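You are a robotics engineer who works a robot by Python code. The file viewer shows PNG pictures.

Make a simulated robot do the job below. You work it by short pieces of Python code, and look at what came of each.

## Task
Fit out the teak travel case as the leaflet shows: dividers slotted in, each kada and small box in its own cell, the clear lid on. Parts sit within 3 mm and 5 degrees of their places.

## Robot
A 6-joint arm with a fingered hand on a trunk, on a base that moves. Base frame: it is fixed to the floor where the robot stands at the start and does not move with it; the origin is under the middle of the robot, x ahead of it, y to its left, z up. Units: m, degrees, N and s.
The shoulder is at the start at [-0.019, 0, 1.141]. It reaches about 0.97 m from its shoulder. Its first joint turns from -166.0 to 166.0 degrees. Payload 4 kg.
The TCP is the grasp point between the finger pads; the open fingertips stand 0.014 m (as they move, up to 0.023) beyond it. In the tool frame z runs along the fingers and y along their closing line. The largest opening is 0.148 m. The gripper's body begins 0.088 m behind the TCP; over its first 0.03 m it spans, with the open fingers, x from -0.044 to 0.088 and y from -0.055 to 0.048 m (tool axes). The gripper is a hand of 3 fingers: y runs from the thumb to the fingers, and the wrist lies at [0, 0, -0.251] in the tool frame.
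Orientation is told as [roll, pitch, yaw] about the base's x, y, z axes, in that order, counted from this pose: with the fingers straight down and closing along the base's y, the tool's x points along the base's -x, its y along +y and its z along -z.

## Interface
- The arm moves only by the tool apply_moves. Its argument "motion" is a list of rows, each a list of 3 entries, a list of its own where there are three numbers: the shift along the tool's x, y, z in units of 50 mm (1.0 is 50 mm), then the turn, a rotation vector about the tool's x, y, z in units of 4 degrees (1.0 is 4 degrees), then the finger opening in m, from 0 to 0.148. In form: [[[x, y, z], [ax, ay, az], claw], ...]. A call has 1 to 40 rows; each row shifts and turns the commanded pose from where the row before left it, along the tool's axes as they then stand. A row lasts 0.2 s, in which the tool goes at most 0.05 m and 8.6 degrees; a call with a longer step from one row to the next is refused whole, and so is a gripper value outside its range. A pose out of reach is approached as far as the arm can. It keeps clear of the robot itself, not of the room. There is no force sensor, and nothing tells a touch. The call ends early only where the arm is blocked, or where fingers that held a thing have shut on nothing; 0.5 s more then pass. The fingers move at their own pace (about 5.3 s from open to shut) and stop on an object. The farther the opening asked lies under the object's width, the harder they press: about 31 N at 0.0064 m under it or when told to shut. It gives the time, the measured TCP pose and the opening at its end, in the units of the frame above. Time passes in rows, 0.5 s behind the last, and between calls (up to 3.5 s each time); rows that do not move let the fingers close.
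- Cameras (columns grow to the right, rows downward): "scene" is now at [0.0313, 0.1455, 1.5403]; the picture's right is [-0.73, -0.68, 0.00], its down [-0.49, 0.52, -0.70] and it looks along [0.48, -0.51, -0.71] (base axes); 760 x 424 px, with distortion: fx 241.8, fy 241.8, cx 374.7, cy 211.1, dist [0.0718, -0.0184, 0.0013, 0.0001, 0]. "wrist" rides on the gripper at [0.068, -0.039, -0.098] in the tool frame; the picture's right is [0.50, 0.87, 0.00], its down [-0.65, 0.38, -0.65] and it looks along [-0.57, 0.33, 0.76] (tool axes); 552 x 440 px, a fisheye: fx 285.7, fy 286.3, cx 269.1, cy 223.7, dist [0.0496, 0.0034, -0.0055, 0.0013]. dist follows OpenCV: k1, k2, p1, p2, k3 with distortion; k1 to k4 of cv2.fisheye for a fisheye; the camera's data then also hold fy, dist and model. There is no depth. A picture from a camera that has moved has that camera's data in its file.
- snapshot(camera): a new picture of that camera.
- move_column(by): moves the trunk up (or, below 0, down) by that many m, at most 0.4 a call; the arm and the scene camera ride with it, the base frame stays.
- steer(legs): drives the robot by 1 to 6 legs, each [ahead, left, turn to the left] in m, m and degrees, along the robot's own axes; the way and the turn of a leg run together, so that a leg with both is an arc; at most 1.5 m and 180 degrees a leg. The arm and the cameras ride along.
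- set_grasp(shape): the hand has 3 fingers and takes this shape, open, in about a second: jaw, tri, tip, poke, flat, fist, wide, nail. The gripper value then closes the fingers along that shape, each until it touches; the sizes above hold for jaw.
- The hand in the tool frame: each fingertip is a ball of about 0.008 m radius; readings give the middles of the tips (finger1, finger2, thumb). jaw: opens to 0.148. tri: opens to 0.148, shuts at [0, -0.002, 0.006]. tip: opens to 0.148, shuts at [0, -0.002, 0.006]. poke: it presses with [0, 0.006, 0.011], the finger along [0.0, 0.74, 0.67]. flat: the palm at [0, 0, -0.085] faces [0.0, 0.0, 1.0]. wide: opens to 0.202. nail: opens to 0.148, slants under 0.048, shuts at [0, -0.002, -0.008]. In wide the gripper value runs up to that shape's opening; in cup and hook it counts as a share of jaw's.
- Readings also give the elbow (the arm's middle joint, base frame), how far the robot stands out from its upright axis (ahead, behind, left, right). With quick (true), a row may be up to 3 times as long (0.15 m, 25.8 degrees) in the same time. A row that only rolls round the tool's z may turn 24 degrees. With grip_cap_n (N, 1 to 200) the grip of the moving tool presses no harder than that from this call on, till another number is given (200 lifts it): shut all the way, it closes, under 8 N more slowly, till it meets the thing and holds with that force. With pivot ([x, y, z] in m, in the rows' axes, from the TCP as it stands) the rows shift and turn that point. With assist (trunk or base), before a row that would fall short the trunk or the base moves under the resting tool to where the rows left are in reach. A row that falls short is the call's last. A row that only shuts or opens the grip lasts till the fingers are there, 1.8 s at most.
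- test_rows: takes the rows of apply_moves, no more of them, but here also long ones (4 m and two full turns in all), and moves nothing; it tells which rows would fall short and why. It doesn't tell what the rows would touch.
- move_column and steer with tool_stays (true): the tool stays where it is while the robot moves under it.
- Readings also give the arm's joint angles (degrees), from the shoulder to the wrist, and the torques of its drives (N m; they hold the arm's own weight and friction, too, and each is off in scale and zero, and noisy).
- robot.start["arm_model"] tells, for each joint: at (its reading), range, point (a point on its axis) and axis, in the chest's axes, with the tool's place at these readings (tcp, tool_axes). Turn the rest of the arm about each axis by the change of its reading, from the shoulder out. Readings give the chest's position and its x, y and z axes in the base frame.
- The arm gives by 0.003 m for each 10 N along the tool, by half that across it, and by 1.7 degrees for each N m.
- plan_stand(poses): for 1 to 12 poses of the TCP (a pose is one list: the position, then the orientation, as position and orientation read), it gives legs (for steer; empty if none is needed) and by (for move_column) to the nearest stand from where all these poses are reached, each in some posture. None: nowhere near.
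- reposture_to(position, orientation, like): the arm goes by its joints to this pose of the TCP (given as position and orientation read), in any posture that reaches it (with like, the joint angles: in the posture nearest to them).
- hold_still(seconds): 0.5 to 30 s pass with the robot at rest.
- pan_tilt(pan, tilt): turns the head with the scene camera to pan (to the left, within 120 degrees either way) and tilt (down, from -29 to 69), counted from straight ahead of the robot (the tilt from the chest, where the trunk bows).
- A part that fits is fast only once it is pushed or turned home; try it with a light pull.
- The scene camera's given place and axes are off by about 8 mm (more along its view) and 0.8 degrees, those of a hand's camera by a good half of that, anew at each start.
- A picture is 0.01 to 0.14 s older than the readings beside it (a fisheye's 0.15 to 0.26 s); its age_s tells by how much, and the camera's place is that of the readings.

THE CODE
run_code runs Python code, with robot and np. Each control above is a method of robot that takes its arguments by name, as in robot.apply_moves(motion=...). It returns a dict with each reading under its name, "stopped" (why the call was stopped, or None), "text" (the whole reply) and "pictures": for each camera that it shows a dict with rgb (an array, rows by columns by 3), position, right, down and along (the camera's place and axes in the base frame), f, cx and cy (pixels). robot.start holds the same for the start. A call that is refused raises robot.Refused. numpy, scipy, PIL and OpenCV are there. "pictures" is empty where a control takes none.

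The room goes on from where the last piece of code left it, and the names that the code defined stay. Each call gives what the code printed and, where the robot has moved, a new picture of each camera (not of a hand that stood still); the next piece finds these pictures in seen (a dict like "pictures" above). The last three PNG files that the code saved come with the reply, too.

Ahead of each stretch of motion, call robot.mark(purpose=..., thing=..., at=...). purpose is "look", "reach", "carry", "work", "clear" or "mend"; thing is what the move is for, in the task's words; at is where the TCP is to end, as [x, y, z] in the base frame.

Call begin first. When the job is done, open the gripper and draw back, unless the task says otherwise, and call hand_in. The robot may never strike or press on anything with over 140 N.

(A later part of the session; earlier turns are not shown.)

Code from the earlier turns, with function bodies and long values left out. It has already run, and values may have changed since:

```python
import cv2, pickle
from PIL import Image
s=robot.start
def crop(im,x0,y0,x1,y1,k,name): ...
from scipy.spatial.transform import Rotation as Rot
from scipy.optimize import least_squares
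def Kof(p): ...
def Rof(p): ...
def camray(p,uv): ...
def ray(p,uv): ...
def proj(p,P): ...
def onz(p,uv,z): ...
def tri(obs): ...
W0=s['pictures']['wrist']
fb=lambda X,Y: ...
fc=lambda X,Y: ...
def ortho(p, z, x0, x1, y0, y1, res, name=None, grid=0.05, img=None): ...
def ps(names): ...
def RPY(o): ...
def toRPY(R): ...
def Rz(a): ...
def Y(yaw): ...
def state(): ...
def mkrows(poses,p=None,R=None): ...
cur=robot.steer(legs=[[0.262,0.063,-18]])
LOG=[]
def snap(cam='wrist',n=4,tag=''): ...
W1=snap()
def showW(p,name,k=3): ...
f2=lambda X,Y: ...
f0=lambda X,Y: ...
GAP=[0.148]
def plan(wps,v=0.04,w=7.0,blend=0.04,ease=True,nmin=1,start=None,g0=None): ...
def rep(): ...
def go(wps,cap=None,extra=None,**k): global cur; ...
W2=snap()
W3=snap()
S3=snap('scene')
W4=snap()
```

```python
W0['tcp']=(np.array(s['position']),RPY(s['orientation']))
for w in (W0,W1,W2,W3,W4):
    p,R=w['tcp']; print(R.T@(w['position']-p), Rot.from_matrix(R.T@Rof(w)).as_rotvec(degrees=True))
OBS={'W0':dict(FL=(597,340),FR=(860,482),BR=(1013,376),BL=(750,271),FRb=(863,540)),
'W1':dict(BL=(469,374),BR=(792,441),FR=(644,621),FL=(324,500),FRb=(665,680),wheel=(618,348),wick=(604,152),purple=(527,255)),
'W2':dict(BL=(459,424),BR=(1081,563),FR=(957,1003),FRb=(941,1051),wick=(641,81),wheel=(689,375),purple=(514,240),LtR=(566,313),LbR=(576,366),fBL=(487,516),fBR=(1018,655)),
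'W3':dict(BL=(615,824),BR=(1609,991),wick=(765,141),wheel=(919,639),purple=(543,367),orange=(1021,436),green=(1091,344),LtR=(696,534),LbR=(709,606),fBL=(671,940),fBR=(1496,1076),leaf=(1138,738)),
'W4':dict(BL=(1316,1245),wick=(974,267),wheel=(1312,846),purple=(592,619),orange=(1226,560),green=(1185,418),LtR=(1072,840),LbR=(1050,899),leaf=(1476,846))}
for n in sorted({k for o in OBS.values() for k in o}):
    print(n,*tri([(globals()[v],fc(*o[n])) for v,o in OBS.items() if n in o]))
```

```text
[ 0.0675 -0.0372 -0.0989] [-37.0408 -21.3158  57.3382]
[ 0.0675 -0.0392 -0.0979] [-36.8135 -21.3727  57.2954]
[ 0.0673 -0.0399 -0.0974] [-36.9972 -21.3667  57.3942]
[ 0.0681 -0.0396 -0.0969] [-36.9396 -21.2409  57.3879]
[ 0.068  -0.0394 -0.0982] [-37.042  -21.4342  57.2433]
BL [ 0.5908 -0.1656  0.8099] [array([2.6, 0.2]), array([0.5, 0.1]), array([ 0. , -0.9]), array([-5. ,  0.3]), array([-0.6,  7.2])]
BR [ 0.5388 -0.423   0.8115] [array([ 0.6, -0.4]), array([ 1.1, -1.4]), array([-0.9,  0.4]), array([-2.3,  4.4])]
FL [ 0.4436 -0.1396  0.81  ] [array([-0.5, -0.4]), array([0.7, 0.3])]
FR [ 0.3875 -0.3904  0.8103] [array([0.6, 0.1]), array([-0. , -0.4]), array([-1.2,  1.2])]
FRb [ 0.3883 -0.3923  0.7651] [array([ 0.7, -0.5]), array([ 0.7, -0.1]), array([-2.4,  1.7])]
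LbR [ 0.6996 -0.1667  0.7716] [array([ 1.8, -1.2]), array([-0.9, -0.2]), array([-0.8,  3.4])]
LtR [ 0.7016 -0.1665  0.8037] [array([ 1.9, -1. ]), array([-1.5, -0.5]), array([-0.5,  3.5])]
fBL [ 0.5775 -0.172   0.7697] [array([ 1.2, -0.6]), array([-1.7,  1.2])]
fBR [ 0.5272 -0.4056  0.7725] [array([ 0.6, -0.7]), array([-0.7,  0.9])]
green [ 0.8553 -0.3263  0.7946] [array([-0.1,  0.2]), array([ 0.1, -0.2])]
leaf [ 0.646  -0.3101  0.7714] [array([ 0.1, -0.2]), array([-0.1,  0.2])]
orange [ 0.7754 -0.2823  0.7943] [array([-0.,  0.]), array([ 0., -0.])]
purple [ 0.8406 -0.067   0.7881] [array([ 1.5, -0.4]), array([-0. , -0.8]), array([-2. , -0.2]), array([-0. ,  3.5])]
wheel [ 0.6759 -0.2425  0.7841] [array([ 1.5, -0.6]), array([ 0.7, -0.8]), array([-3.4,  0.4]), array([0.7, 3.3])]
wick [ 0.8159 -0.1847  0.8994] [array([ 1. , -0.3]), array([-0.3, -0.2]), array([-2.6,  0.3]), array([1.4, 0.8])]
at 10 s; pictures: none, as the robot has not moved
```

```python
c30,s30=np.cos(np.pi/6),0.5
HE_t0=np.array([0.0677,-0.0391,-0.098]); HE_R0=Rot.from_rotvec([-36.95,-21.34,57.33],degrees=True).as_matrix()
def toolpose(w):
    p,R=w['tcp']; R2=Rof(w)@HE_R0.T
    Rm=Rot.from_matrix(np.array([R,R2])).mean().as_matrix()
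    p2=w['position']-Rm@HE_t0
    return (p+p2)/2,Rm
def rv(a): return Rot.from_rotvec(a,degrees=True).as_matrix()
def mkcam(w,he,dv=np.zeros(6)):
    if 'tp' not in w: w['tp']=toolpose(w)
    p,R=w['tp']; p=p+dv[:3]/1000; R=rv(dv[3:])@R
    Rc=R@HE_R0@rv(he[3:6]); q=dict(w); q.update(position=p+R@(HE_t0+he[:3]/1000),right=Rc[:,0],down=Rc[:,1],along=Rc[:,2],tool=(p,R))
    if len(he)>6: q.update(f=w['f']*(1+he[6]/100),fy=w['fy']*(1+he[6]/100),cx=w['cx']+he[7],cy=w['cy']+he[8])
    return q
def BA(OBS,sf=0.01,sc=0.01,verbose=True):
    V=list(OBS); N=sorted({k for o in OBS.values() for k in o if sum(k in oo for oo in OBS.values())>1})
    X0=[tri([(globals()[v],fc(*o[n])) for v,o in OBS.items() if n in o])[0]*1000 for n in N]
    x0=np.r_[np.zeros(9+6*len(V)),np.ravel(X0)]
    def f(x):
        he=x[:9]; dv=x[9:9+6*len(V)].reshape(-1,6); X=x[9+6*len(V):].reshape(-1,3)/1000
        r=[he/np.array([4,4,4,.45,.45,.45,sf,sc,sc])]
        for i,v in enumerate(V):
            r.append(dv[i]/np.array([.5,.5,.5,.1,.1,.1])/(5 if v=='W0' else 1))
        for i,v in enumerate(V):
            c=mkcam(globals()[v],he,dv[i]); ks=[k for k in OBS[v] if k in N]
            r.append(((proj(c,X[[N.index(k) for k in ks]])-np.array([fc(*OBS[v][k]) for k in ks]))/0.4).ravel())
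        return np.concatenate(r)
    o=least_squares(f,x0,loss='soft_l1',f_scale=2)
    sd=np.sqrt(np.diag(np.linalg.inv(o.jac.T@o.jac)))
    he=o.x[:9]; dv=o.x[9:9+6*len(V)].reshape(-1,6); X=o.x[9+6*len(V):].reshape(-1,3)/1000
    if verbose:
        print('he',he.round(2),'sd',sd[:9].round(2),'cost',o.cost,'rms px',np.sqrt(np.mean(o.fun[9+6*len(V):]**2))*.4)
        print(dv.round(2))
        for n,x in zip(N,X): print(n,x)
    return he,dict(zip(V,dv)),dict(zip(N,X))
he,DV,PT=BA(OBS)
_=BA(OBS,1,3)
```

```text
he [ 3.44  1.97 -0.15  0.    0.54 -0.32 -0.   -0.    0.  ] sd [3.27 2.43 4.   0.19 0.21 0.28 0.01 0.01 0.01] cost 31.335668019418556 rms px 0.3365345982095062
[[ 0.94  0.45  0.4   0.07 -0.18  0.23]
 [-0.05 -0.06 -0.1   0.08  0.03  0.03]
 [ 0.05  0.25  0.12 -0.05 -0.03  0.04]
 [-0.22 -0.29  0.09 -0.06  0.02  0.  ]
 [ 0.18  0.08 -0.13  0.03 -0.01 -0.07]]
BL [ 0.5879 -0.1573  0.8106]
BR [ 0.5359 -0.4149  0.8121]
FL [ 0.4434 -0.1221  0.805 ]
FR [ 0.3837 -0.3843  0.8116]
FRb [ 0.3842 -0.3854  0.7658]
LbR [ 0.6982 -0.1591  0.7713]
LtR [ 0.6998 -0.1588  0.8042]
fBL [ 0.5737 -0.1661  0.7709]
fBR [ 0.5262 -0.3999  0.7734]
green [ 0.8578 -0.3197  0.7932]
leaf [ 0.648  -0.3066  0.7682]
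orange [ 0.7774 -0.2764  0.7928]
purple [ 0.8312 -0.0594  0.7926]
wheel [ 0.6738 -0.2339  0.7849]
wick [ 0.8094 -0.1756  0.9015]
he [ 3.36  2.62 -0.09  0.12  0.01 -0.27 -0.72 -2.77  0.14] sd [3.33 2.57 4.   0.34 0.35 0.27 0.58 1.75 1.59] cost 29.06368911755819 rms px 0.32770439380034955
[[ 1.18  0.98  0.27  0.1  -0.15  0.23]
 [ 0.01 -0.13 -0.13  0.06  0.03 -0.01]
 [-0.01  0.2   0.06 -0.03 -0.03  0.01]
 [-0.25 -0.15  0.19 -0.06  0.01  0.03]
 [ 0.21  0.04 -0.13  0.02 -0.01 -0.03]]
BL [ 0.5869 -0.1563  0.8112]
BR [ 0.5342 -0.4147  0.8129]
FL [ 0.4429 -0.1193  0.8047]
FR [ 0.3826 -0.3838  0.8118]
FRb [ 0.3828 -0.3848  0.7659]
LbR [ 0.6973 -0.1581  0.7718]
LtR [ 0.699  -0.1579  0.8047]
fBL [ 0.5727 -0.1651  0.7712]
fBR [ 0.5243 -0.3995  0.7743]
green [ 0.8571 -0.3192  0.794 ]
leaf [ 0.6465 -0.3059  0.7691]
orange [ 0.7765 -0.2758  0.7935]
purple [ 0.8299 -0.0583  0.7937]
wheel [ 0.6727 -0.2332  0.7854]
wick [ 0.8086 -0.1745  0.9023]
at 10 s; pictures: none, as the robot has not moved
```

```python
def toolcam(he,w=None):
    w=W4 if w is None else w
    q=dict(w); q['tp']=(np.zeros(3),np.eye(3)); return mkcam(q,he)
def zoom(w,uv,h=30,k=8,draw=None,gam=1.0):
    u,v=int(round(uv[0])),int(round(uv[1]))
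    M=np.array([[-1/k,0,u+h],[0,-1/k,v+h]])
    o=cv2.warpAffine(w['rgb'],M,(2*h*k,2*h*k),flags=cv2.INTER_CUBIC|cv2.WARP_INVERSE_MAP)
    if gam!=1: o=((o/255.)**gam*255).astype(np.uint8)
    for pts,col in (draw or []):
        for q in pts:
            x,y=(u+h-q[0])*k,(v+h-q[1])*k
            if abs(x)<5000 and abs(y)<5000: cv2.circle(o,(int(round(x)),int(round(y))),1,col,-1)
    return o
def ballrim(c,C,r,n=40):
    d=np.array(C)-c['position']; d/=np.linalg.norm(d); a=np.cross(d,[0,0,1.]); a/=np.linalg.norm(a); b=np.cross(d,a)
    t=np.linspace(0,2*np.pi,n,endpoint=False)[:,None]
    return proj(c,np.vstack([C+r*(a*np.cos(t)+b*np.sin(t)),C]))
rowsI=[]
for w in (W1,W4):
    c0=toolcam(np.zeros(9)); c1=toolcam(he)
    rowsI.append(np.hstack([zoom(w,proj(c0,t)[0],36,7,[(ballrim(c0,np.array(t),.008),(255,0,0)),(ballrim(c1,np.array(t),.008),(0,255,0))]) for t in w['tips']]))
Image.fromarray(np.vstack(rowsI)).save('a.png')
```

```text
at 10 s; pictures: a.png
```

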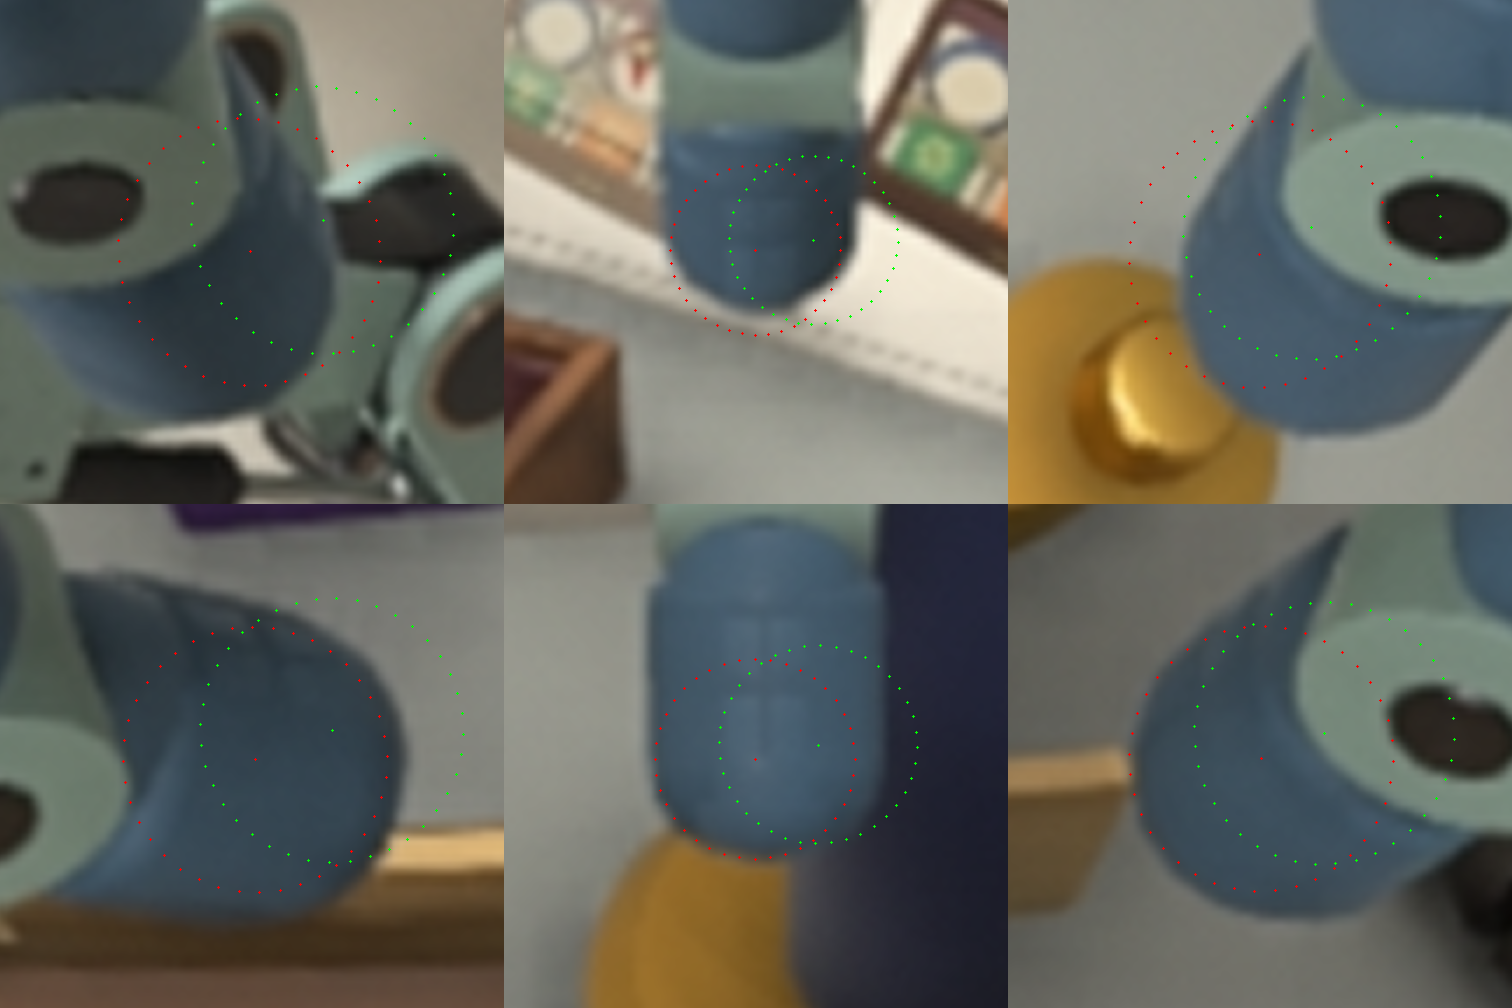

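```python
NS=np.array([0.5,c30,0])  # normal of the hand's mirror plane
MID=[(850,30),(851,210),(852,335),(850,490),(853,400)]
PAIRS=[((470,20),(1215,20)),((177,30),(1513,30)),((184,697),(1504,705)),((261,912),(1437,923)),((238,700),(1481,706)),((446,856),(1213,824)),((173,698),(1541,703)),((156,696),(1552,702))]
def handres(he):
    c=toolcam(he); r=[]
    for uv in MID:
        d=ray(c,fc(*uv))[0]; r.append((c['position']+d*0.135)@NS*1000/0.4)
    for (a,b),dist,sg in zip(PAIRS,[.055,.055,.10,.115,.10,.11,.1,.1],[.3,.3,1,1,1,1,1,1]):
        A=c['position']+ray(c,fc(*a))[0]*dist; B=c['position']+ray(c,fc(*b))[0]*dist
        r.append((A+B)@NS/2*1000/sg)
    return np.array(r)
def BA(OBS,sf=0.01,sc=0.01,verbose=True,sz=1.5):
    V=list(OBS); N=sorted({k for o in OBS.values() for k in o if sum(k in oo for oo in OBS.values())>1})
    X0=[tri([(globals()[v],fc(*o[n])) for v,o in OBS.items() if n in o])[0]*1000 for n in N]
    x0=np.r_[np.zeros(9+6*len(V)),np.ravel(X0)]
    def f(x,pr=False):
        he=x[:9]; dv=x[9:9+6*len(V)].reshape(-1,6); X=x[9+6*len(V):].reshape(-1,3)/1000
        r=[he/np.array([4,4,sz,.45,.45,.45,sf,sc,sc]),handres(he)]
        for i,v in enumerate(V):
            r.append(dv[i]/np.array([.5,.5,.5,.1,.1,.1])/(5 if v=='W0' else 1))
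        for i,v in enumerate(V):
            c=mkcam(globals()[v],he,dv[i]); ks=[k for k in OBS[v] if k in N]
            e=(proj(c,X[[N.index(k) for k in ks]])-np.array([fc(*OBS[v][k]) for k in ks]))
            if pr: print(v,dv[i].round(2),{k:a.round(1) for k,a in zip(ks,e) if np.hypot(*a)>0.9})
            r.append((e/0.4).ravel())
        return np.concatenate(r)
    o=least_squares(f,x0,loss='soft_l1',f_scale=2)
    sd=np.sqrt(np.diag(np.linalg.inv(o.jac.T@o.jac)))
    he=o.x[:9]; dv=o.x[9:9+6*len(V)].reshape(-1,6); X=o.x[9+6*len(V):].reshape(-1,3)/1000
    if verbose:
        print('he',he.round(2),'sd',sd[:9].round(2),'cost',o.cost,'hand',handres(he).round(1)); f(o.x,True)
        for n,x in zip(N,X): print(n,x)
    return he,dict(zip(V,dv)),dict(zip(N,X))
he,DV,PT=BA(OBS)
c4=mkcam(W4,he,DV['W4'])
E=onz(c4,[fc(187,862),fc(1072,840),fc(318,975),fc(867,977),fc(293,1098),fc(882,1110)],PT['LtR'][2]);print(E)
for i in range(3): d=E[2*i]-E[2*i+1]; print((E[2*i]+E[2*i+1])/2,np.linalg.norm(d),np.degrees(np.arctan2(d[1],d[0])))
```

```text
he [-0.69 -0.47 -0.02 -0.    0.58 -0.35 -0.   -0.    0.  ] sd [2.26 1.41 1.5  0.17 0.14 0.2  0.01 0.01 0.01] cost 36.56146335148796 hand [ 0.9  0.5  0.   0.5 -0.5  0.2 -0.7  0.2 -0.3 -1.1  1.9 -0.9 -0.6]
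W0 [ 0.64 -0.24  0.14  0.07 -0.17  0.22] {'BL': array([0.8, 0.5])}
W1 [-0.   -0.   -0.09  0.08  0.04  0.05] {'BL': array([-1.1,  0.6]), 'BR': array([ 0.5, -1.1]), 'FR': array([-0.9,  0.1])}
W2 [-0.02  0.36  0.12 -0.03 -0.03  0.06] {}
W3 [-0.55 -0.31  0.06 -0.07  0.03  0.01] {}
W4 [ 0.55 -0.03 -0.09  0.03 -0.03 -0.05] {}
BL [ 0.5893 -0.1617  0.8116]
BR [ 0.5381 -0.4182  0.8126]
FL [ 0.4445 -0.1277  0.8066]
FR [ 0.3864 -0.3878  0.812 ]
FRb [ 0.3869 -0.3889  0.7664]
LbR [ 0.699  -0.1634  0.7726]
LtR [ 0.7006 -0.1631  0.8052]
fBL [ 0.5754 -0.1704  0.7718]
fBR [ 0.5284 -0.4032  0.7741]
green [ 0.8578 -0.3229  0.7943]
leaf [ 0.6492 -0.31    0.7695]
orange [ 0.7778 -0.2799  0.794 ]
purple [ 0.8312 -0.0642  0.7937]
wheel [ 0.6748 -0.2378  0.786 ]
wick [ 0.8096 -0.1797  0.9019]
[[ 0.7737  0.07    0.8052]
 [ 0.7002 -0.1628  0.8052]
 [ 0.7285  0.0272  0.8052]
 [ 0.6872 -0.1018  0.8052]
 [ 0.6986  0.0369  0.8052]
 [ 0.6578 -0.0933  0.8052]]
[ 0.7369 -0.0464  0.8052] 0.24407930719840534 72.47625724657405
[ 0.7078 -0.0373  0.8052] 0.13541478396155407 72.2382819799864
[ 0.6782 -0.0282  0.8052] 0.13641626334539275 72.61911669464921
at 10 s; pictures: none, as the robot has not moved
```

```python
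robot.mark(purpose='reach',thing='long divider',at=[0.740,-0.047,0.845])
go([([0.740,-0.047,0.845],Y(-107.6),0.040)])
W5=snap(); showW(W5,'a.png')
```

```text
10 rows stopped: None | t 12.2 pos [0.7404, -0.045, 0.845] ori [0.1, 0.0, -107.7] gap 0.0388 
 tips [[0.0244, 0.0143, 0.0064], [-0.0239, 0.0135, 0.0059], [-0.0001, -0.0281, 0.006]] 
 j [-9.4, 38.9, 0.0, 104.9, -1.9, 29.6, 10.8] tq [0.3, -16.61, -1.46, -4.93, -0.06, -0.08, 0.24] chest [0.2188, 0.0369, 1.1443]
at 12 s; pictures: scene, wrist, a.png
```

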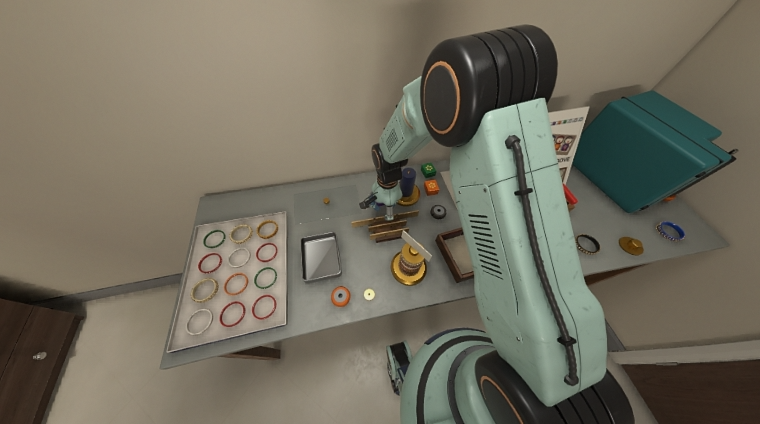

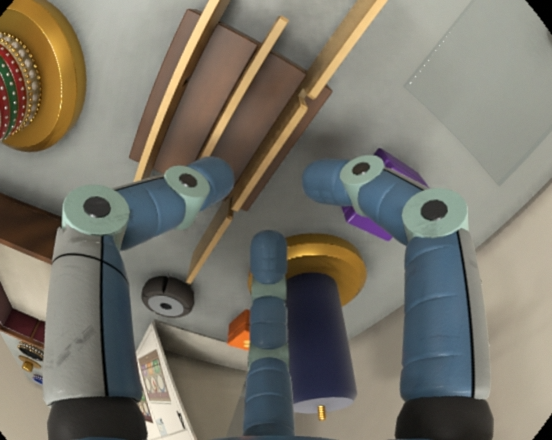

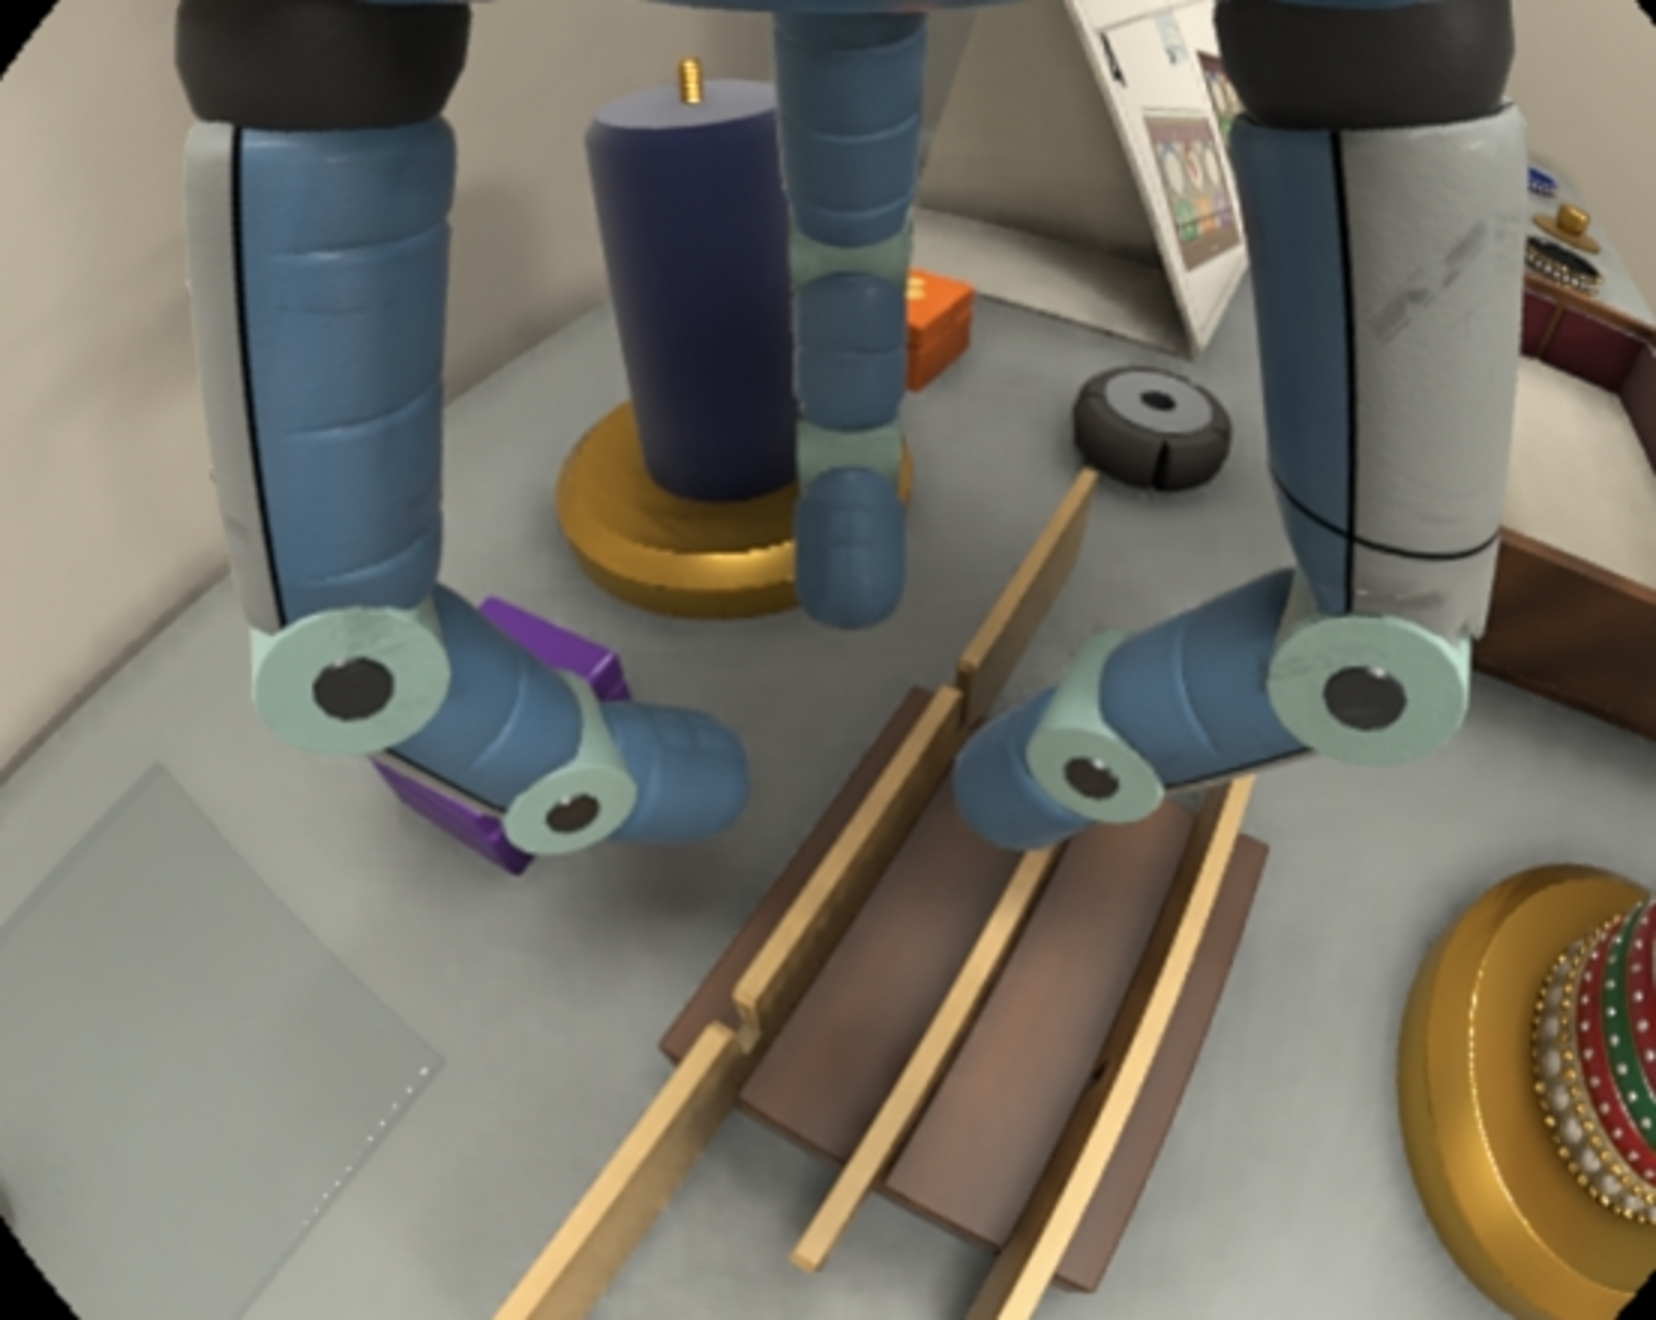

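```python
OBS['W5']=dict(wick=(688,58),wheel=(1157,401),LtR=(1090,472),leaf=(1196,357),mL=(804,1262),rkL=(1093,1291),rkR=(1270,849),nRr=(967,665),nRl=(950,690),nLr=(745,996),nLl=(720,1029),lidNR=(444,1061),lidFR=(158,762))
OBS['W4'].update(mL=(318,975),rkL=(393,1180),rkR=(803,1195),nRr=(755,859),nRl=(733,861),lidFR=(489,503))
OBS['W3'].update(rkR=(417,684),nRr=(511,492),nRl=(497,489),nLr=(362,459),nLl=(353,457),lidFR=(556,309),lidNR=(405,446))
OBS['W1'].pop('FL')
he,DV,PT=BA(OBS)
# finger joints from the disc faces
c=toolcam(he)
def fj(uv,which,off):
    e=np.array([c30,.5,0]) if which==1 else np.array([0,-1.,0]); n=np.cross([0,0,1.],e)
    if n@c['position']<0: n=-n
    d=ray(c,fc(*uv))[0]; t=(off-c['position']@n)/(d@n); X=c['position']+d*t; return np.array([X@e,X[2]])*1000
for g,a,b,cc,d in [(148,(184,697),(1504,705),(261,912),(1437,923)),(101,(173,698),(1541,703),(348,885),(1304,862)),(74,(238,700),(1481,706),(446,856),(1213,824)),(39,(353,688),(1364,698),(573,812),(1091,778))]:
    print(g,'PIP',fj(a,1,.011),fj(b,3,.011),'DIP',fj(cc,1,.0097),fj(d,3,.0097))
print('PIP rim',fj((254,690),1,.011),fj((448,680),1,.011),'DIP rim',fj((505,830),1,.0097),fj((635,785),1,.0097))
print('tip outline',[fj(u,1,0).round(1) for u in [(748,775),(700,838),(640,842),(700,708)]])
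```

```text
he [-1.95  0.31 -0.04 -0.09  0.5  -0.54  0.   -0.   -0.  ] sd [1.1  0.68 1.5  0.11 0.09 0.14 0.01 0.01 0.01] cost 62.86500148437111 hand [ 1.4  0.8  0.1  0.4 -0.5  0.5 -0.3  0.1 -0.5 -1.2  1.7 -0.9 -0.7]
W0 [ 0.17 -2.53  1.23  0.29  0.02  0.25] {}
W1 [ 0.08  0.02 -0.18  0.04  0.03  0.02] {'BL': array([-1. ,  0.7]), 'BR': array([ 0.6, -1. ])}
W2 [-0.06  0.29  0.12 -0.03 -0.02  0.02] {}
W3 [-0.96 -0.22  0.02 -0.07  0.02 -0.06] {'rkR': array([ 0. , -1.4]), 'lidNR': array([-0.8,  1.4])}
W4 [ 0.29  0.77 -0.33  0.03 -0.05 -0.06] {'nRr': array([-0.9, -0.3])}
W5 [ 0.42 -0.76  0.32  0.    0.06  0.25] {}
BL [ 0.5906 -0.162   0.8118]
BR [ 0.5395 -0.4183  0.8135]
FR [ 0.3881 -0.3881  0.8124]
FRb [ 0.3887 -0.3893  0.7666]
LbR [ 0.7002 -0.1637  0.7728]
LtR [ 0.7016 -0.1633  0.8055]
fBL [ 0.5767 -0.1709  0.772 ]
fBR [ 0.5298 -0.4034  0.775 ]
green [ 0.8595 -0.3231  0.7951]
leaf [ 0.6508 -0.3105  0.7698]
lidFR [ 0.9444 -0.0298  0.7684]
lidNR [0.8151 0.0117 0.766 ]
mL [0.73   0.0276 0.8036]
nLl [ 0.7523 -0.0047  0.8041]
nLr [ 0.7498 -0.011   0.8048]
nRl [ 0.7277 -0.0824  0.8043]
nRr [ 0.7254 -0.0884  0.8057]
orange [ 0.7793 -0.2801  0.7945]
purple [ 0.8322 -0.0644  0.7938]
rkL [0.6813 0.0236 0.7818]
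rkR [ 0.6506 -0.0714  0.7827]
wheel [ 0.6759 -0.238   0.7867]
wick [ 0.8114 -0.1795  0.9022]
148 PIP [ 67.0923 -52.7558] [ 66.2178 -52.9452] DIP [ 78.8048 -20.1917] [ 78.8463 -21.0741]
101 PIP [ 67.9408 -53.1289] [ 68.6593 -54.7239] DIP [ 68.3872 -18.5167] [ 61.8578 -21.2639]
74 PIP [ 63.3715 -50.1503] [ 64.6745 -51.8471] DIP [ 56.9955 -16.2971] [ 51.0467 -20.7626]
39 PIP [ 54.2668 -46.3221] [ 55.94   -47.3944] DIP [ 41.718  -14.3877] [ 36.8041 -19.1946]
PIP rim [ 61.6556 -50.4459] [ 46.5829 -42.849 ] DIP rim [ 49.5701 -16.4433] [ 33.873  -14.4178]
tip outline [array([17.1,  9.4]), array([26.7, 20.6]), array([35.6, 14.2]), array([ 22. , -10.3])]
at 12 s; pictures: none, as the robot has not moved
```

```python
EST=[None,None]
def state():
    if EST[0] is not None and EST[1]==cur['time_s']: return EST[0]
    return np.array(cur['position'],float),RPY(cur['orientation'])
def setest(pose): EST[0]=pose; EST[1]=cur['time_s']
def snap(cam='wrist',n=4,tag=''):
    L=[robot.snapshot(camera=cam) for i in range(n)]
    p=dict(L[-1]['pictures'][cam]); p['rgb']=np.mean([l['pictures'][cam]['rgb'] for l in L],0).round().astype(np.uint8)
    p['tcp']=(np.array(cur['position'],float),RPY(cur['orientation'])); p['tag']=tag; p['cam']=cam; p['tips']=cur.get('fingertips'); p['j']=cur.get('joint angles'); LOG.append(p); return p
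setest(mkcam(W5,he,DV['W5'])['tool']); print(state()[0],toRPY(state()[1]))
robot.mark(purpose='reach',thing='long divider',at=[0.7427,-0.0478,0.8027])
go([([0.7427,-0.0478,0.824],Y(-107.5),0.019)],nmin=4)
W6=snap(); showW(W6,'a.png')
```

```text
[ 0.7406 -0.0463  0.845 ] [   0.0607    0.0846 -107.4375]
4 rows stopped: None | t 13.5 pos [0.7419, -0.0468, 0.8237] ori [0.1, 0.2, -107.6] gap 0.0188 
 tips [[0.0066, 0.0048, 0.002], [-0.0078, 0.0038, 0.0023], [0.0002, -0.0118, 0.0028]] 
 j [-9.3, 41.7, 0.0, 104.0, -1.9, 27.7, 10.6] tq [0.46, -16.81, -0.43, -5.16, -0.09, 0.06, 0.24] chest [0.2187, 0.0368, 1.1443]
at 13 s; pictures: scene, wrist, a.png
```

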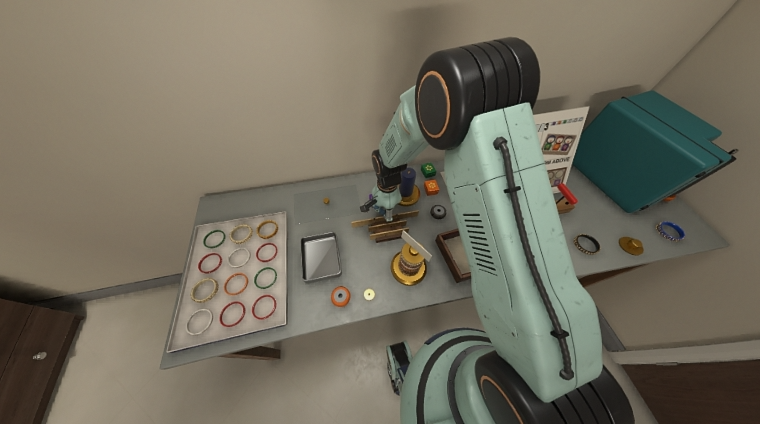

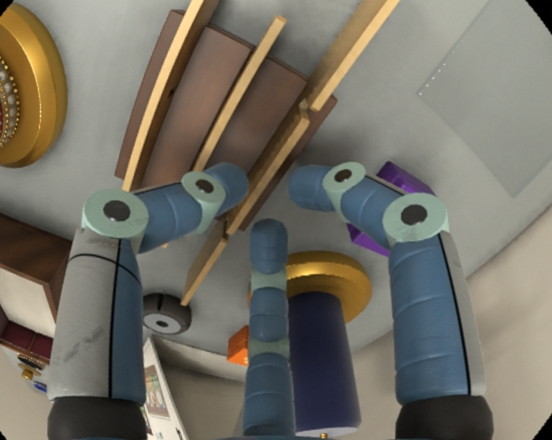

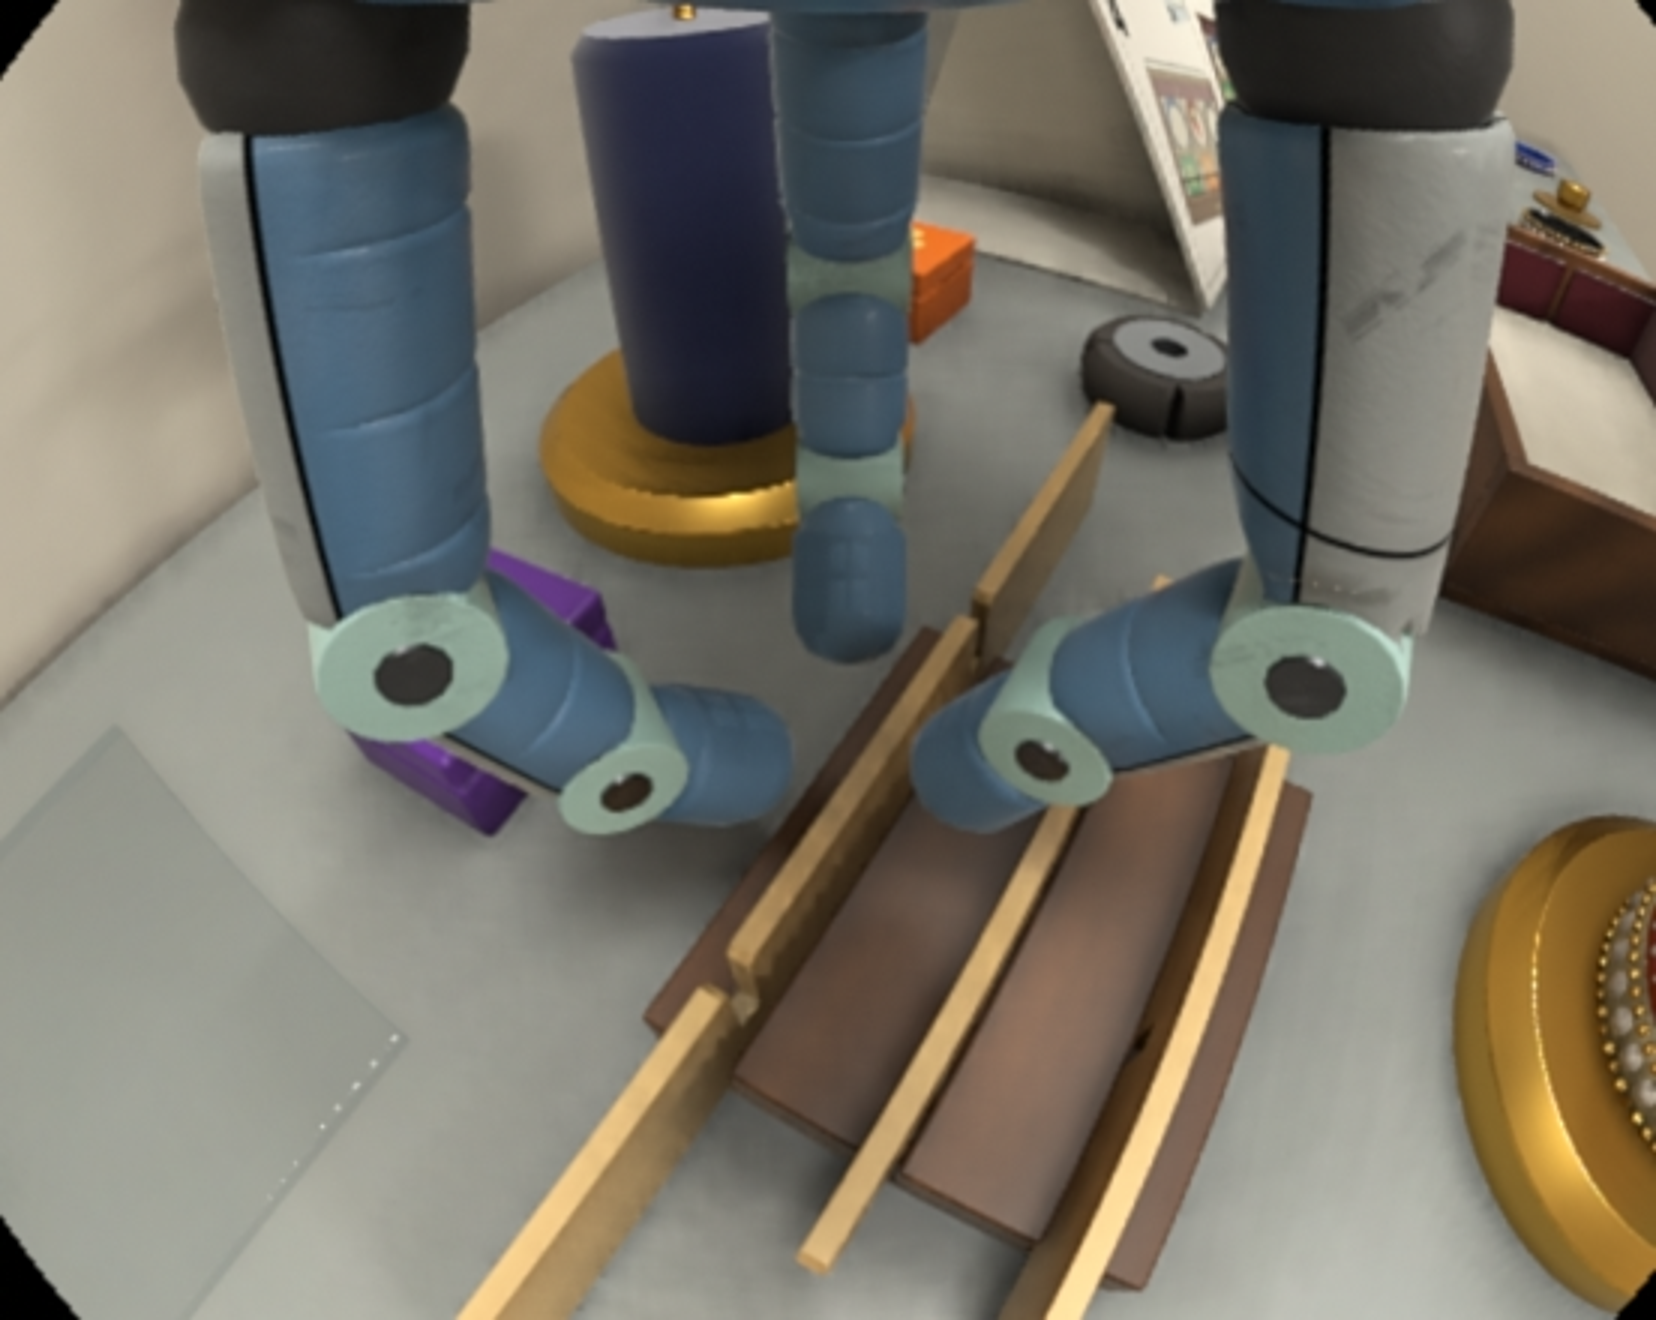

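```python
OBS['W6']=dict(wheel=(1168,348),LtR=(1104,405),leaf=(1207,311),mL=(812,1264),rkL=(1143,1288),rkR=(1313,794),nRr=(983,596),nRl=(966,619),nLr=(740,959),nLl=(712,991),lidNR=(409,1040),lidFR=(117,726))
he,DV,PT=BA(OBS)
c6=mkcam(W6,he,DV['W6']); p,R=c6['tool']
for k in ('nLl','nLr','nRl','nRr','LtR','mL'): print(k,(R.T@(PT[k]-p)*1000).round(1))
c1=toolcam(he)
def tipsat(r,z=0.006): return [np.array([r*c30,r/2,z]),np.array([-r*c30,r/2,z]),np.array([0,-r,z])]
Image.fromarray(zoom(W6,(269,200),70,9,[(ballrim(c1,t,.008),(255,0,0)) for t in tipsat(.0174)]+[(proj(c1,W6['tips']),(0,255,0))])).save('a.png')
```

```text
he [-1.83  0.28 -0.03 -0.04  0.48 -0.53 -0.   -0.    0.  ] sd [1.01 0.62 1.5  0.1  0.09 0.13 0.01 0.01 0.01] cost 72.84166760542668 hand [ 1.4  0.7  0.   0.3 -0.5  0.6 -0.2  0.1 -0.4 -1.2  1.7 -0.9 -0.7]
W0 [ 0.09 -2.5   1.31  0.3  -0.    0.27] {}
W1 [ 0.09  0.03 -0.15  0.05  0.02  0.03] {'BL': array([-1. ,  0.7]), 'BR': array([ 0.6, -1. ])}
W2 [-0.08  0.26  0.15 -0.03 -0.02  0.03] {}
W3 [-0.97 -0.24 -0.01 -0.08  0.03 -0.03] {'rkR': array([-0. , -1.1]), 'nRr': array([0.8, 0.4]), 'lidNR': array([-0.7,  1.3])}
W4 [ 0.38  0.79 -0.54  0.03 -0.06  0.  ] {'nRr': array([-0.9, -0.5])}
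W5 [ 0.17 -0.89  0.09  0.01  0.05  0.43] {}
W6 [ 0.17  0.09  0.38  0.    0.   -0.2 ] {}
BL [ 0.5904 -0.162   0.8114]
BR [ 0.5393 -0.4185  0.8133]
FR [ 0.3879 -0.3882  0.8122]
FRb [ 0.3884 -0.3894  0.7665]
LbR [ 0.7002 -0.1637  0.7723]
LtR [ 0.7018 -0.1633  0.805 ]
fBL [ 0.5765 -0.1709  0.7716]
fBR [ 0.5296 -0.4036  0.7749]
green [ 0.8599 -0.3233  0.7943]
leaf [ 0.6508 -0.3107  0.7692]
lidFR [ 0.9452 -0.0293  0.7671]
lidNR [0.8149 0.012  0.7653]
mL [0.7294 0.0277 0.8035]
nLl [ 0.7519 -0.0047  0.8038]
nLr [ 0.7495 -0.0107  0.8041]
nRl [ 0.7275 -0.0824  0.8042]
nRr [ 0.7251 -0.0882  0.8053]
orange [ 0.7795 -0.2803  0.7939]
purple [ 0.8324 -0.0642  0.793 ]
rkL [0.6809 0.0234 0.7822]
rkR [ 0.6506 -0.0714  0.7826]
wheel [ 0.676  -0.2382  0.7861]
wick [ 0.8115 -0.1795  0.9017]
nLl [42.8 -3.1 20. ]
nLr [36.4 -3.6 19.8]
nRl [-38.6  -2.6  19.4]
nRr [-44.9  -3.1  18.2]
LtR [-123.5   -2.4   18.3]
mL [ 66.8 -34.4  20.3]
at 13 s; pictures: a.png
```

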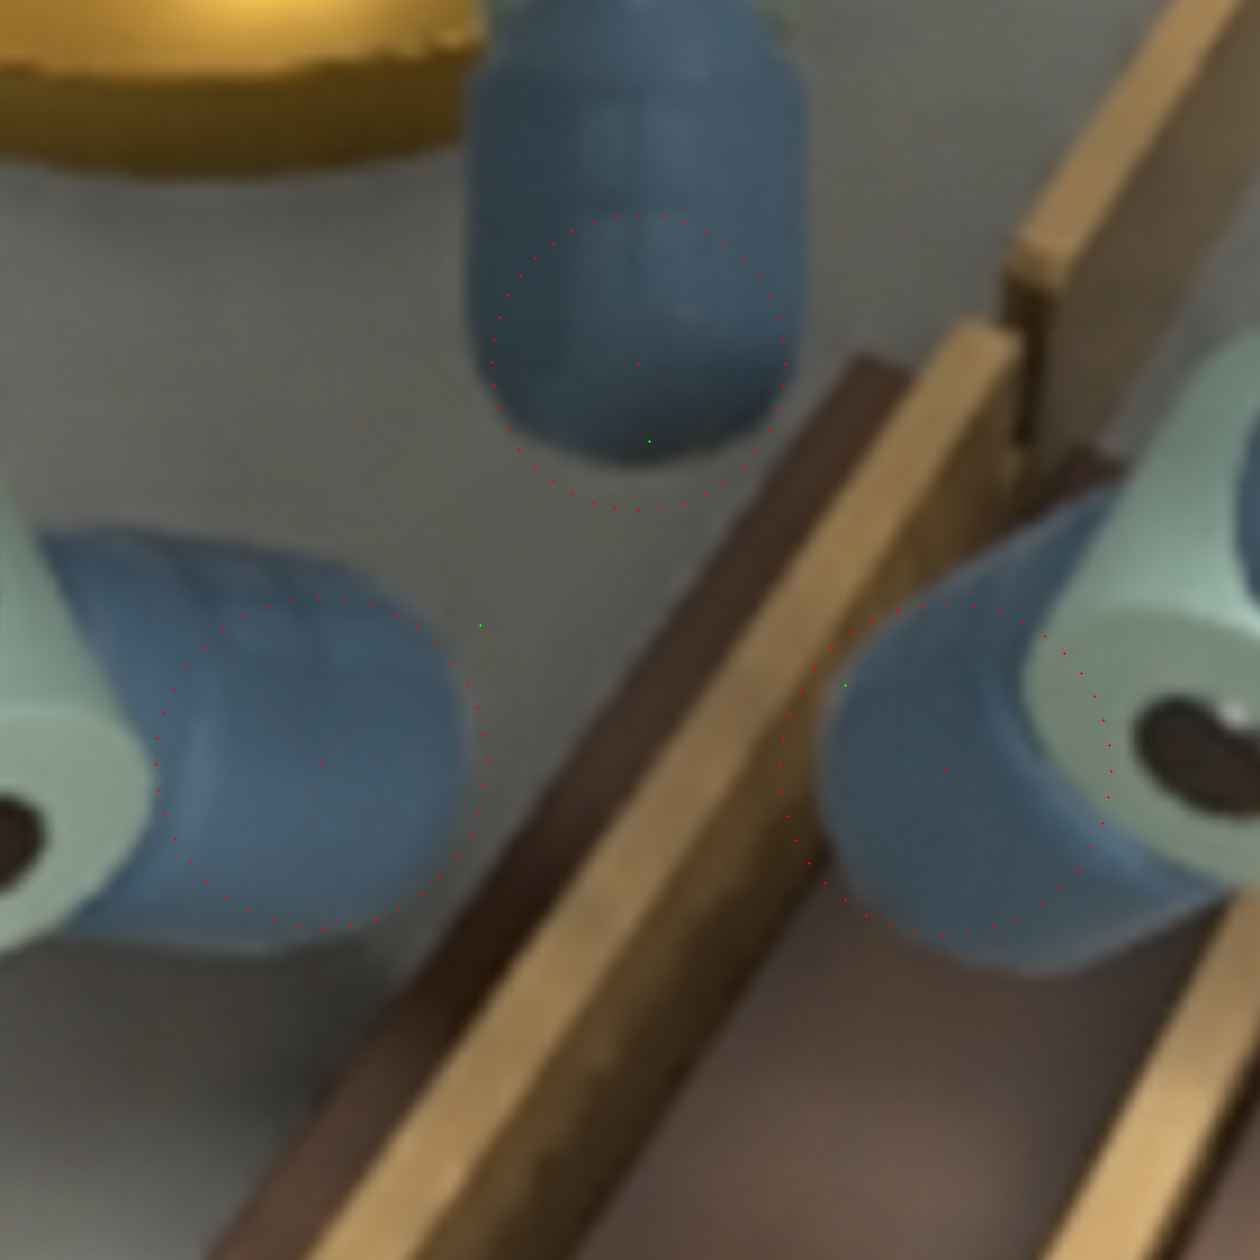

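```python
setest(c6['tool']); p,R=state(); print(p,toRPY(R))
tgt=p+R@np.array([-0.0011,0.0005,0.021])
robot.mark(purpose='reach',thing='long divider',at=list(map(float,tgt)))
go([(tgt,Y(-107.45),0.015)],v=0.008,ease=False,cap=15,extra=[0.0,0.0,0.0])
W7=snap(); showW(W7,'a.png')
```

```text
[ 0.7417 -0.0465  0.8237] [   0.0892    0.1853 -107.7812]
6 rows stopped: None | t 16.0 pos [0.742, -0.0474, 0.8021] ori [0.0, 0.2, -107.6] gap 0.0031 
 tips [[0.0055, 0.0037, 0.006], [-0.0047, 0.0037, 0.0042], [0.0006, -0.01, 0.0063]] 
 j [-9.1, 44.5, 0.0, 103.1, -2.0, 25.8, 10.5] tq [0.51, -17.73, -1.16, -5.63, -0.14, -0.02, 0.27] chest [0.2187, 0.0368, 1.1443]
at 16 s; pictures: scene, wrist, a.png
```

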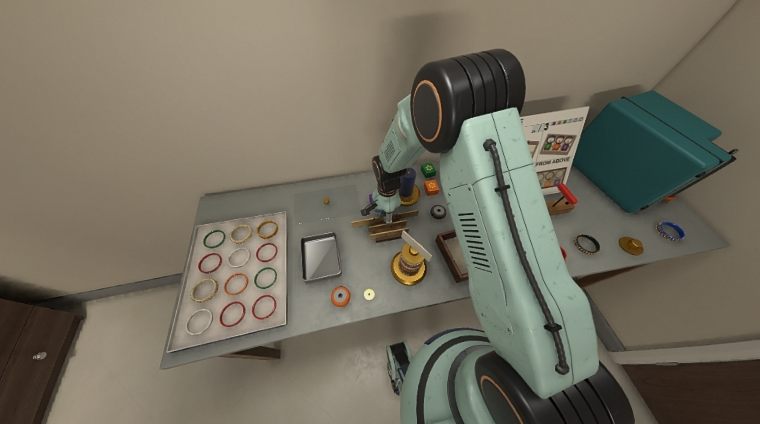

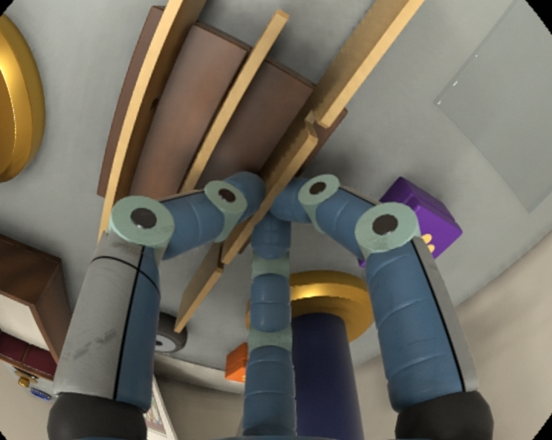

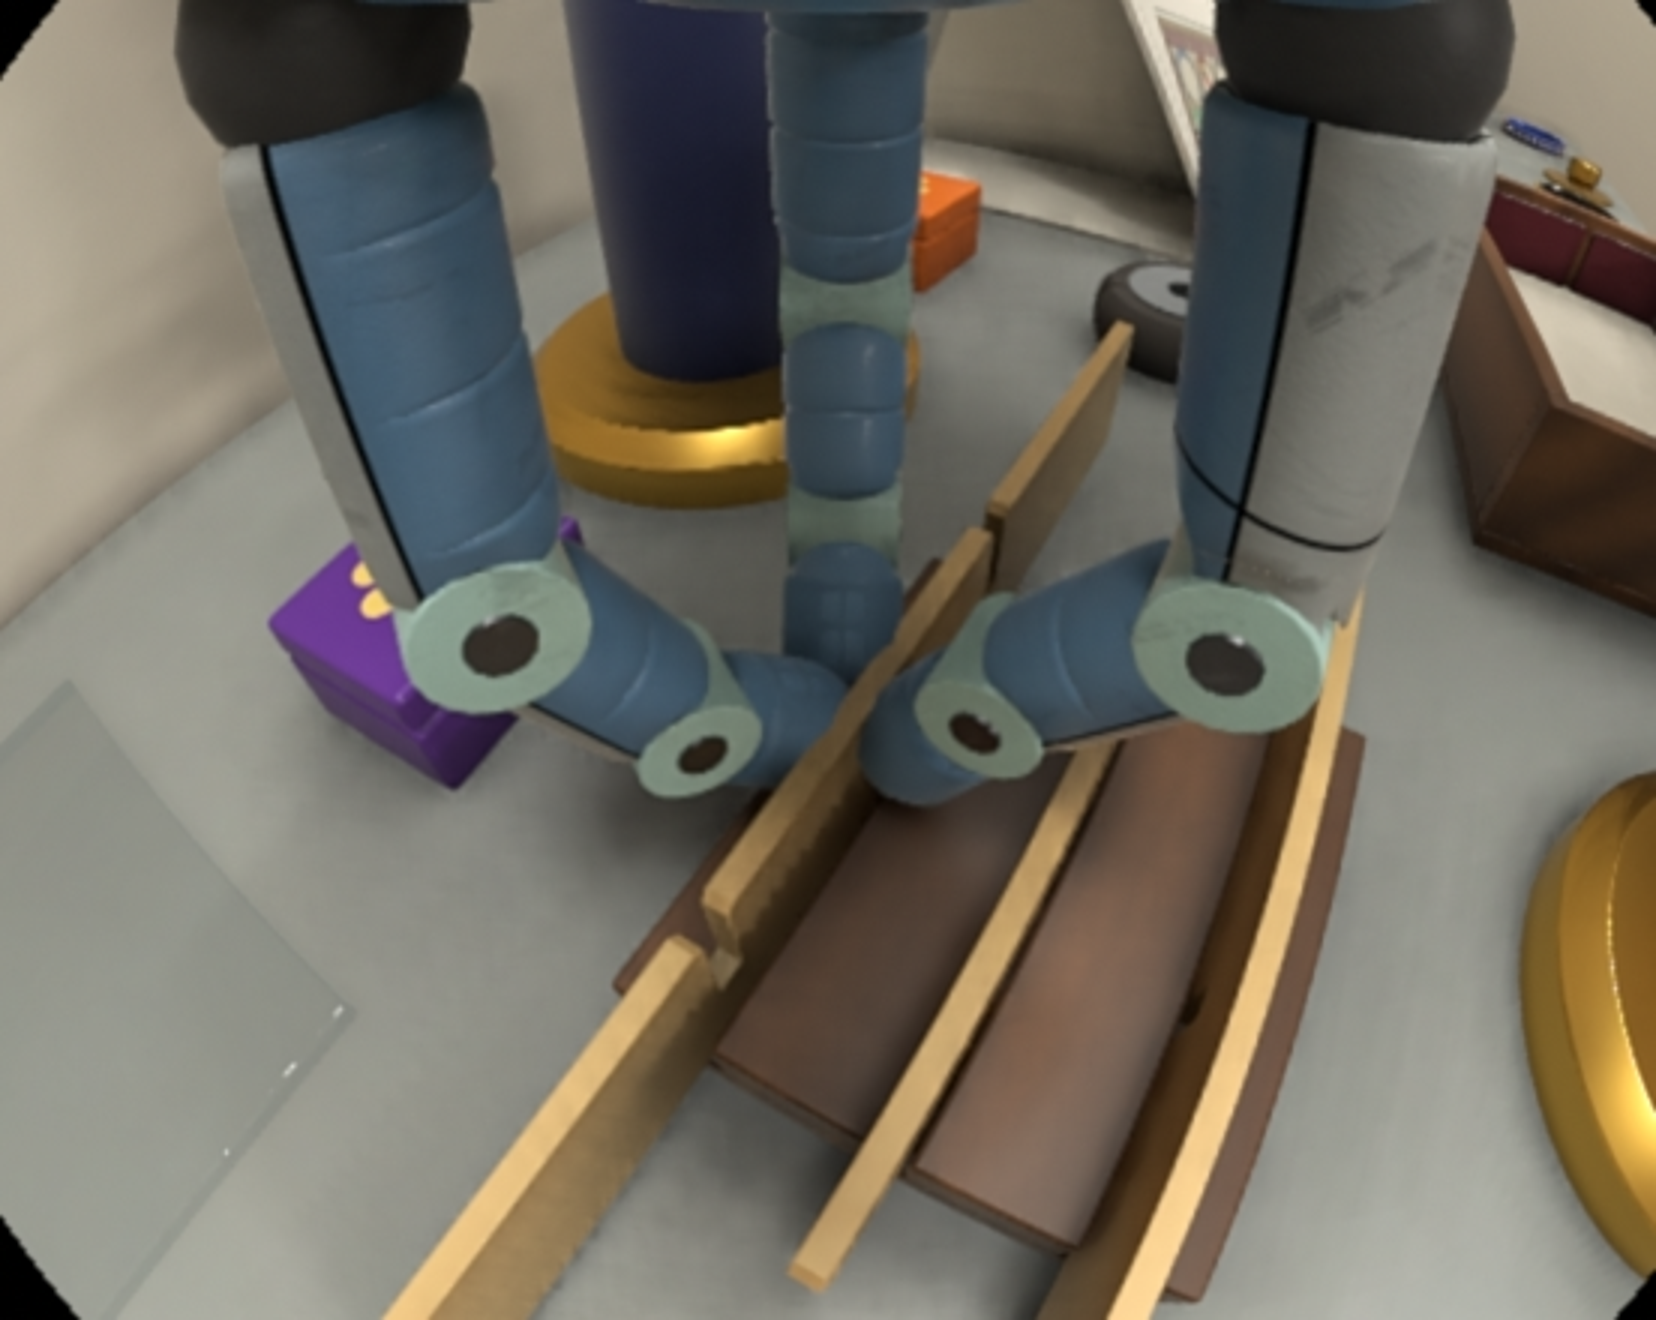

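```python
p,R=state()
robot.mark(purpose='carry',thing='long divider',at=[0.480,-0.273,0.805])
go([(p+[0,0,0.045],R,0)],v=0.015)
W8=snap(); showW(W8,'a.png')
```

```text
6 rows stopped: None | t 17.5 pos [0.7418, -0.0473, 0.8474] ori [0.1, 0.2, -107.6] gap 0.0032 
 tips [[0.0055, 0.0037, 0.006], [-0.0047, 0.0037, 0.0042], [0.0006, -0.01, 0.0063]] 
 j [-9.2, 38.7, 0.0, 104.5, -1.8, 30.0, 10.3] tq [-0.34, -16.71, -1.25, -5.33, -0.14, 0.02, 0.22] chest [0.2187, 0.0368, 1.1443]
at 18 s; pictures: scene, wrist, a.png
```

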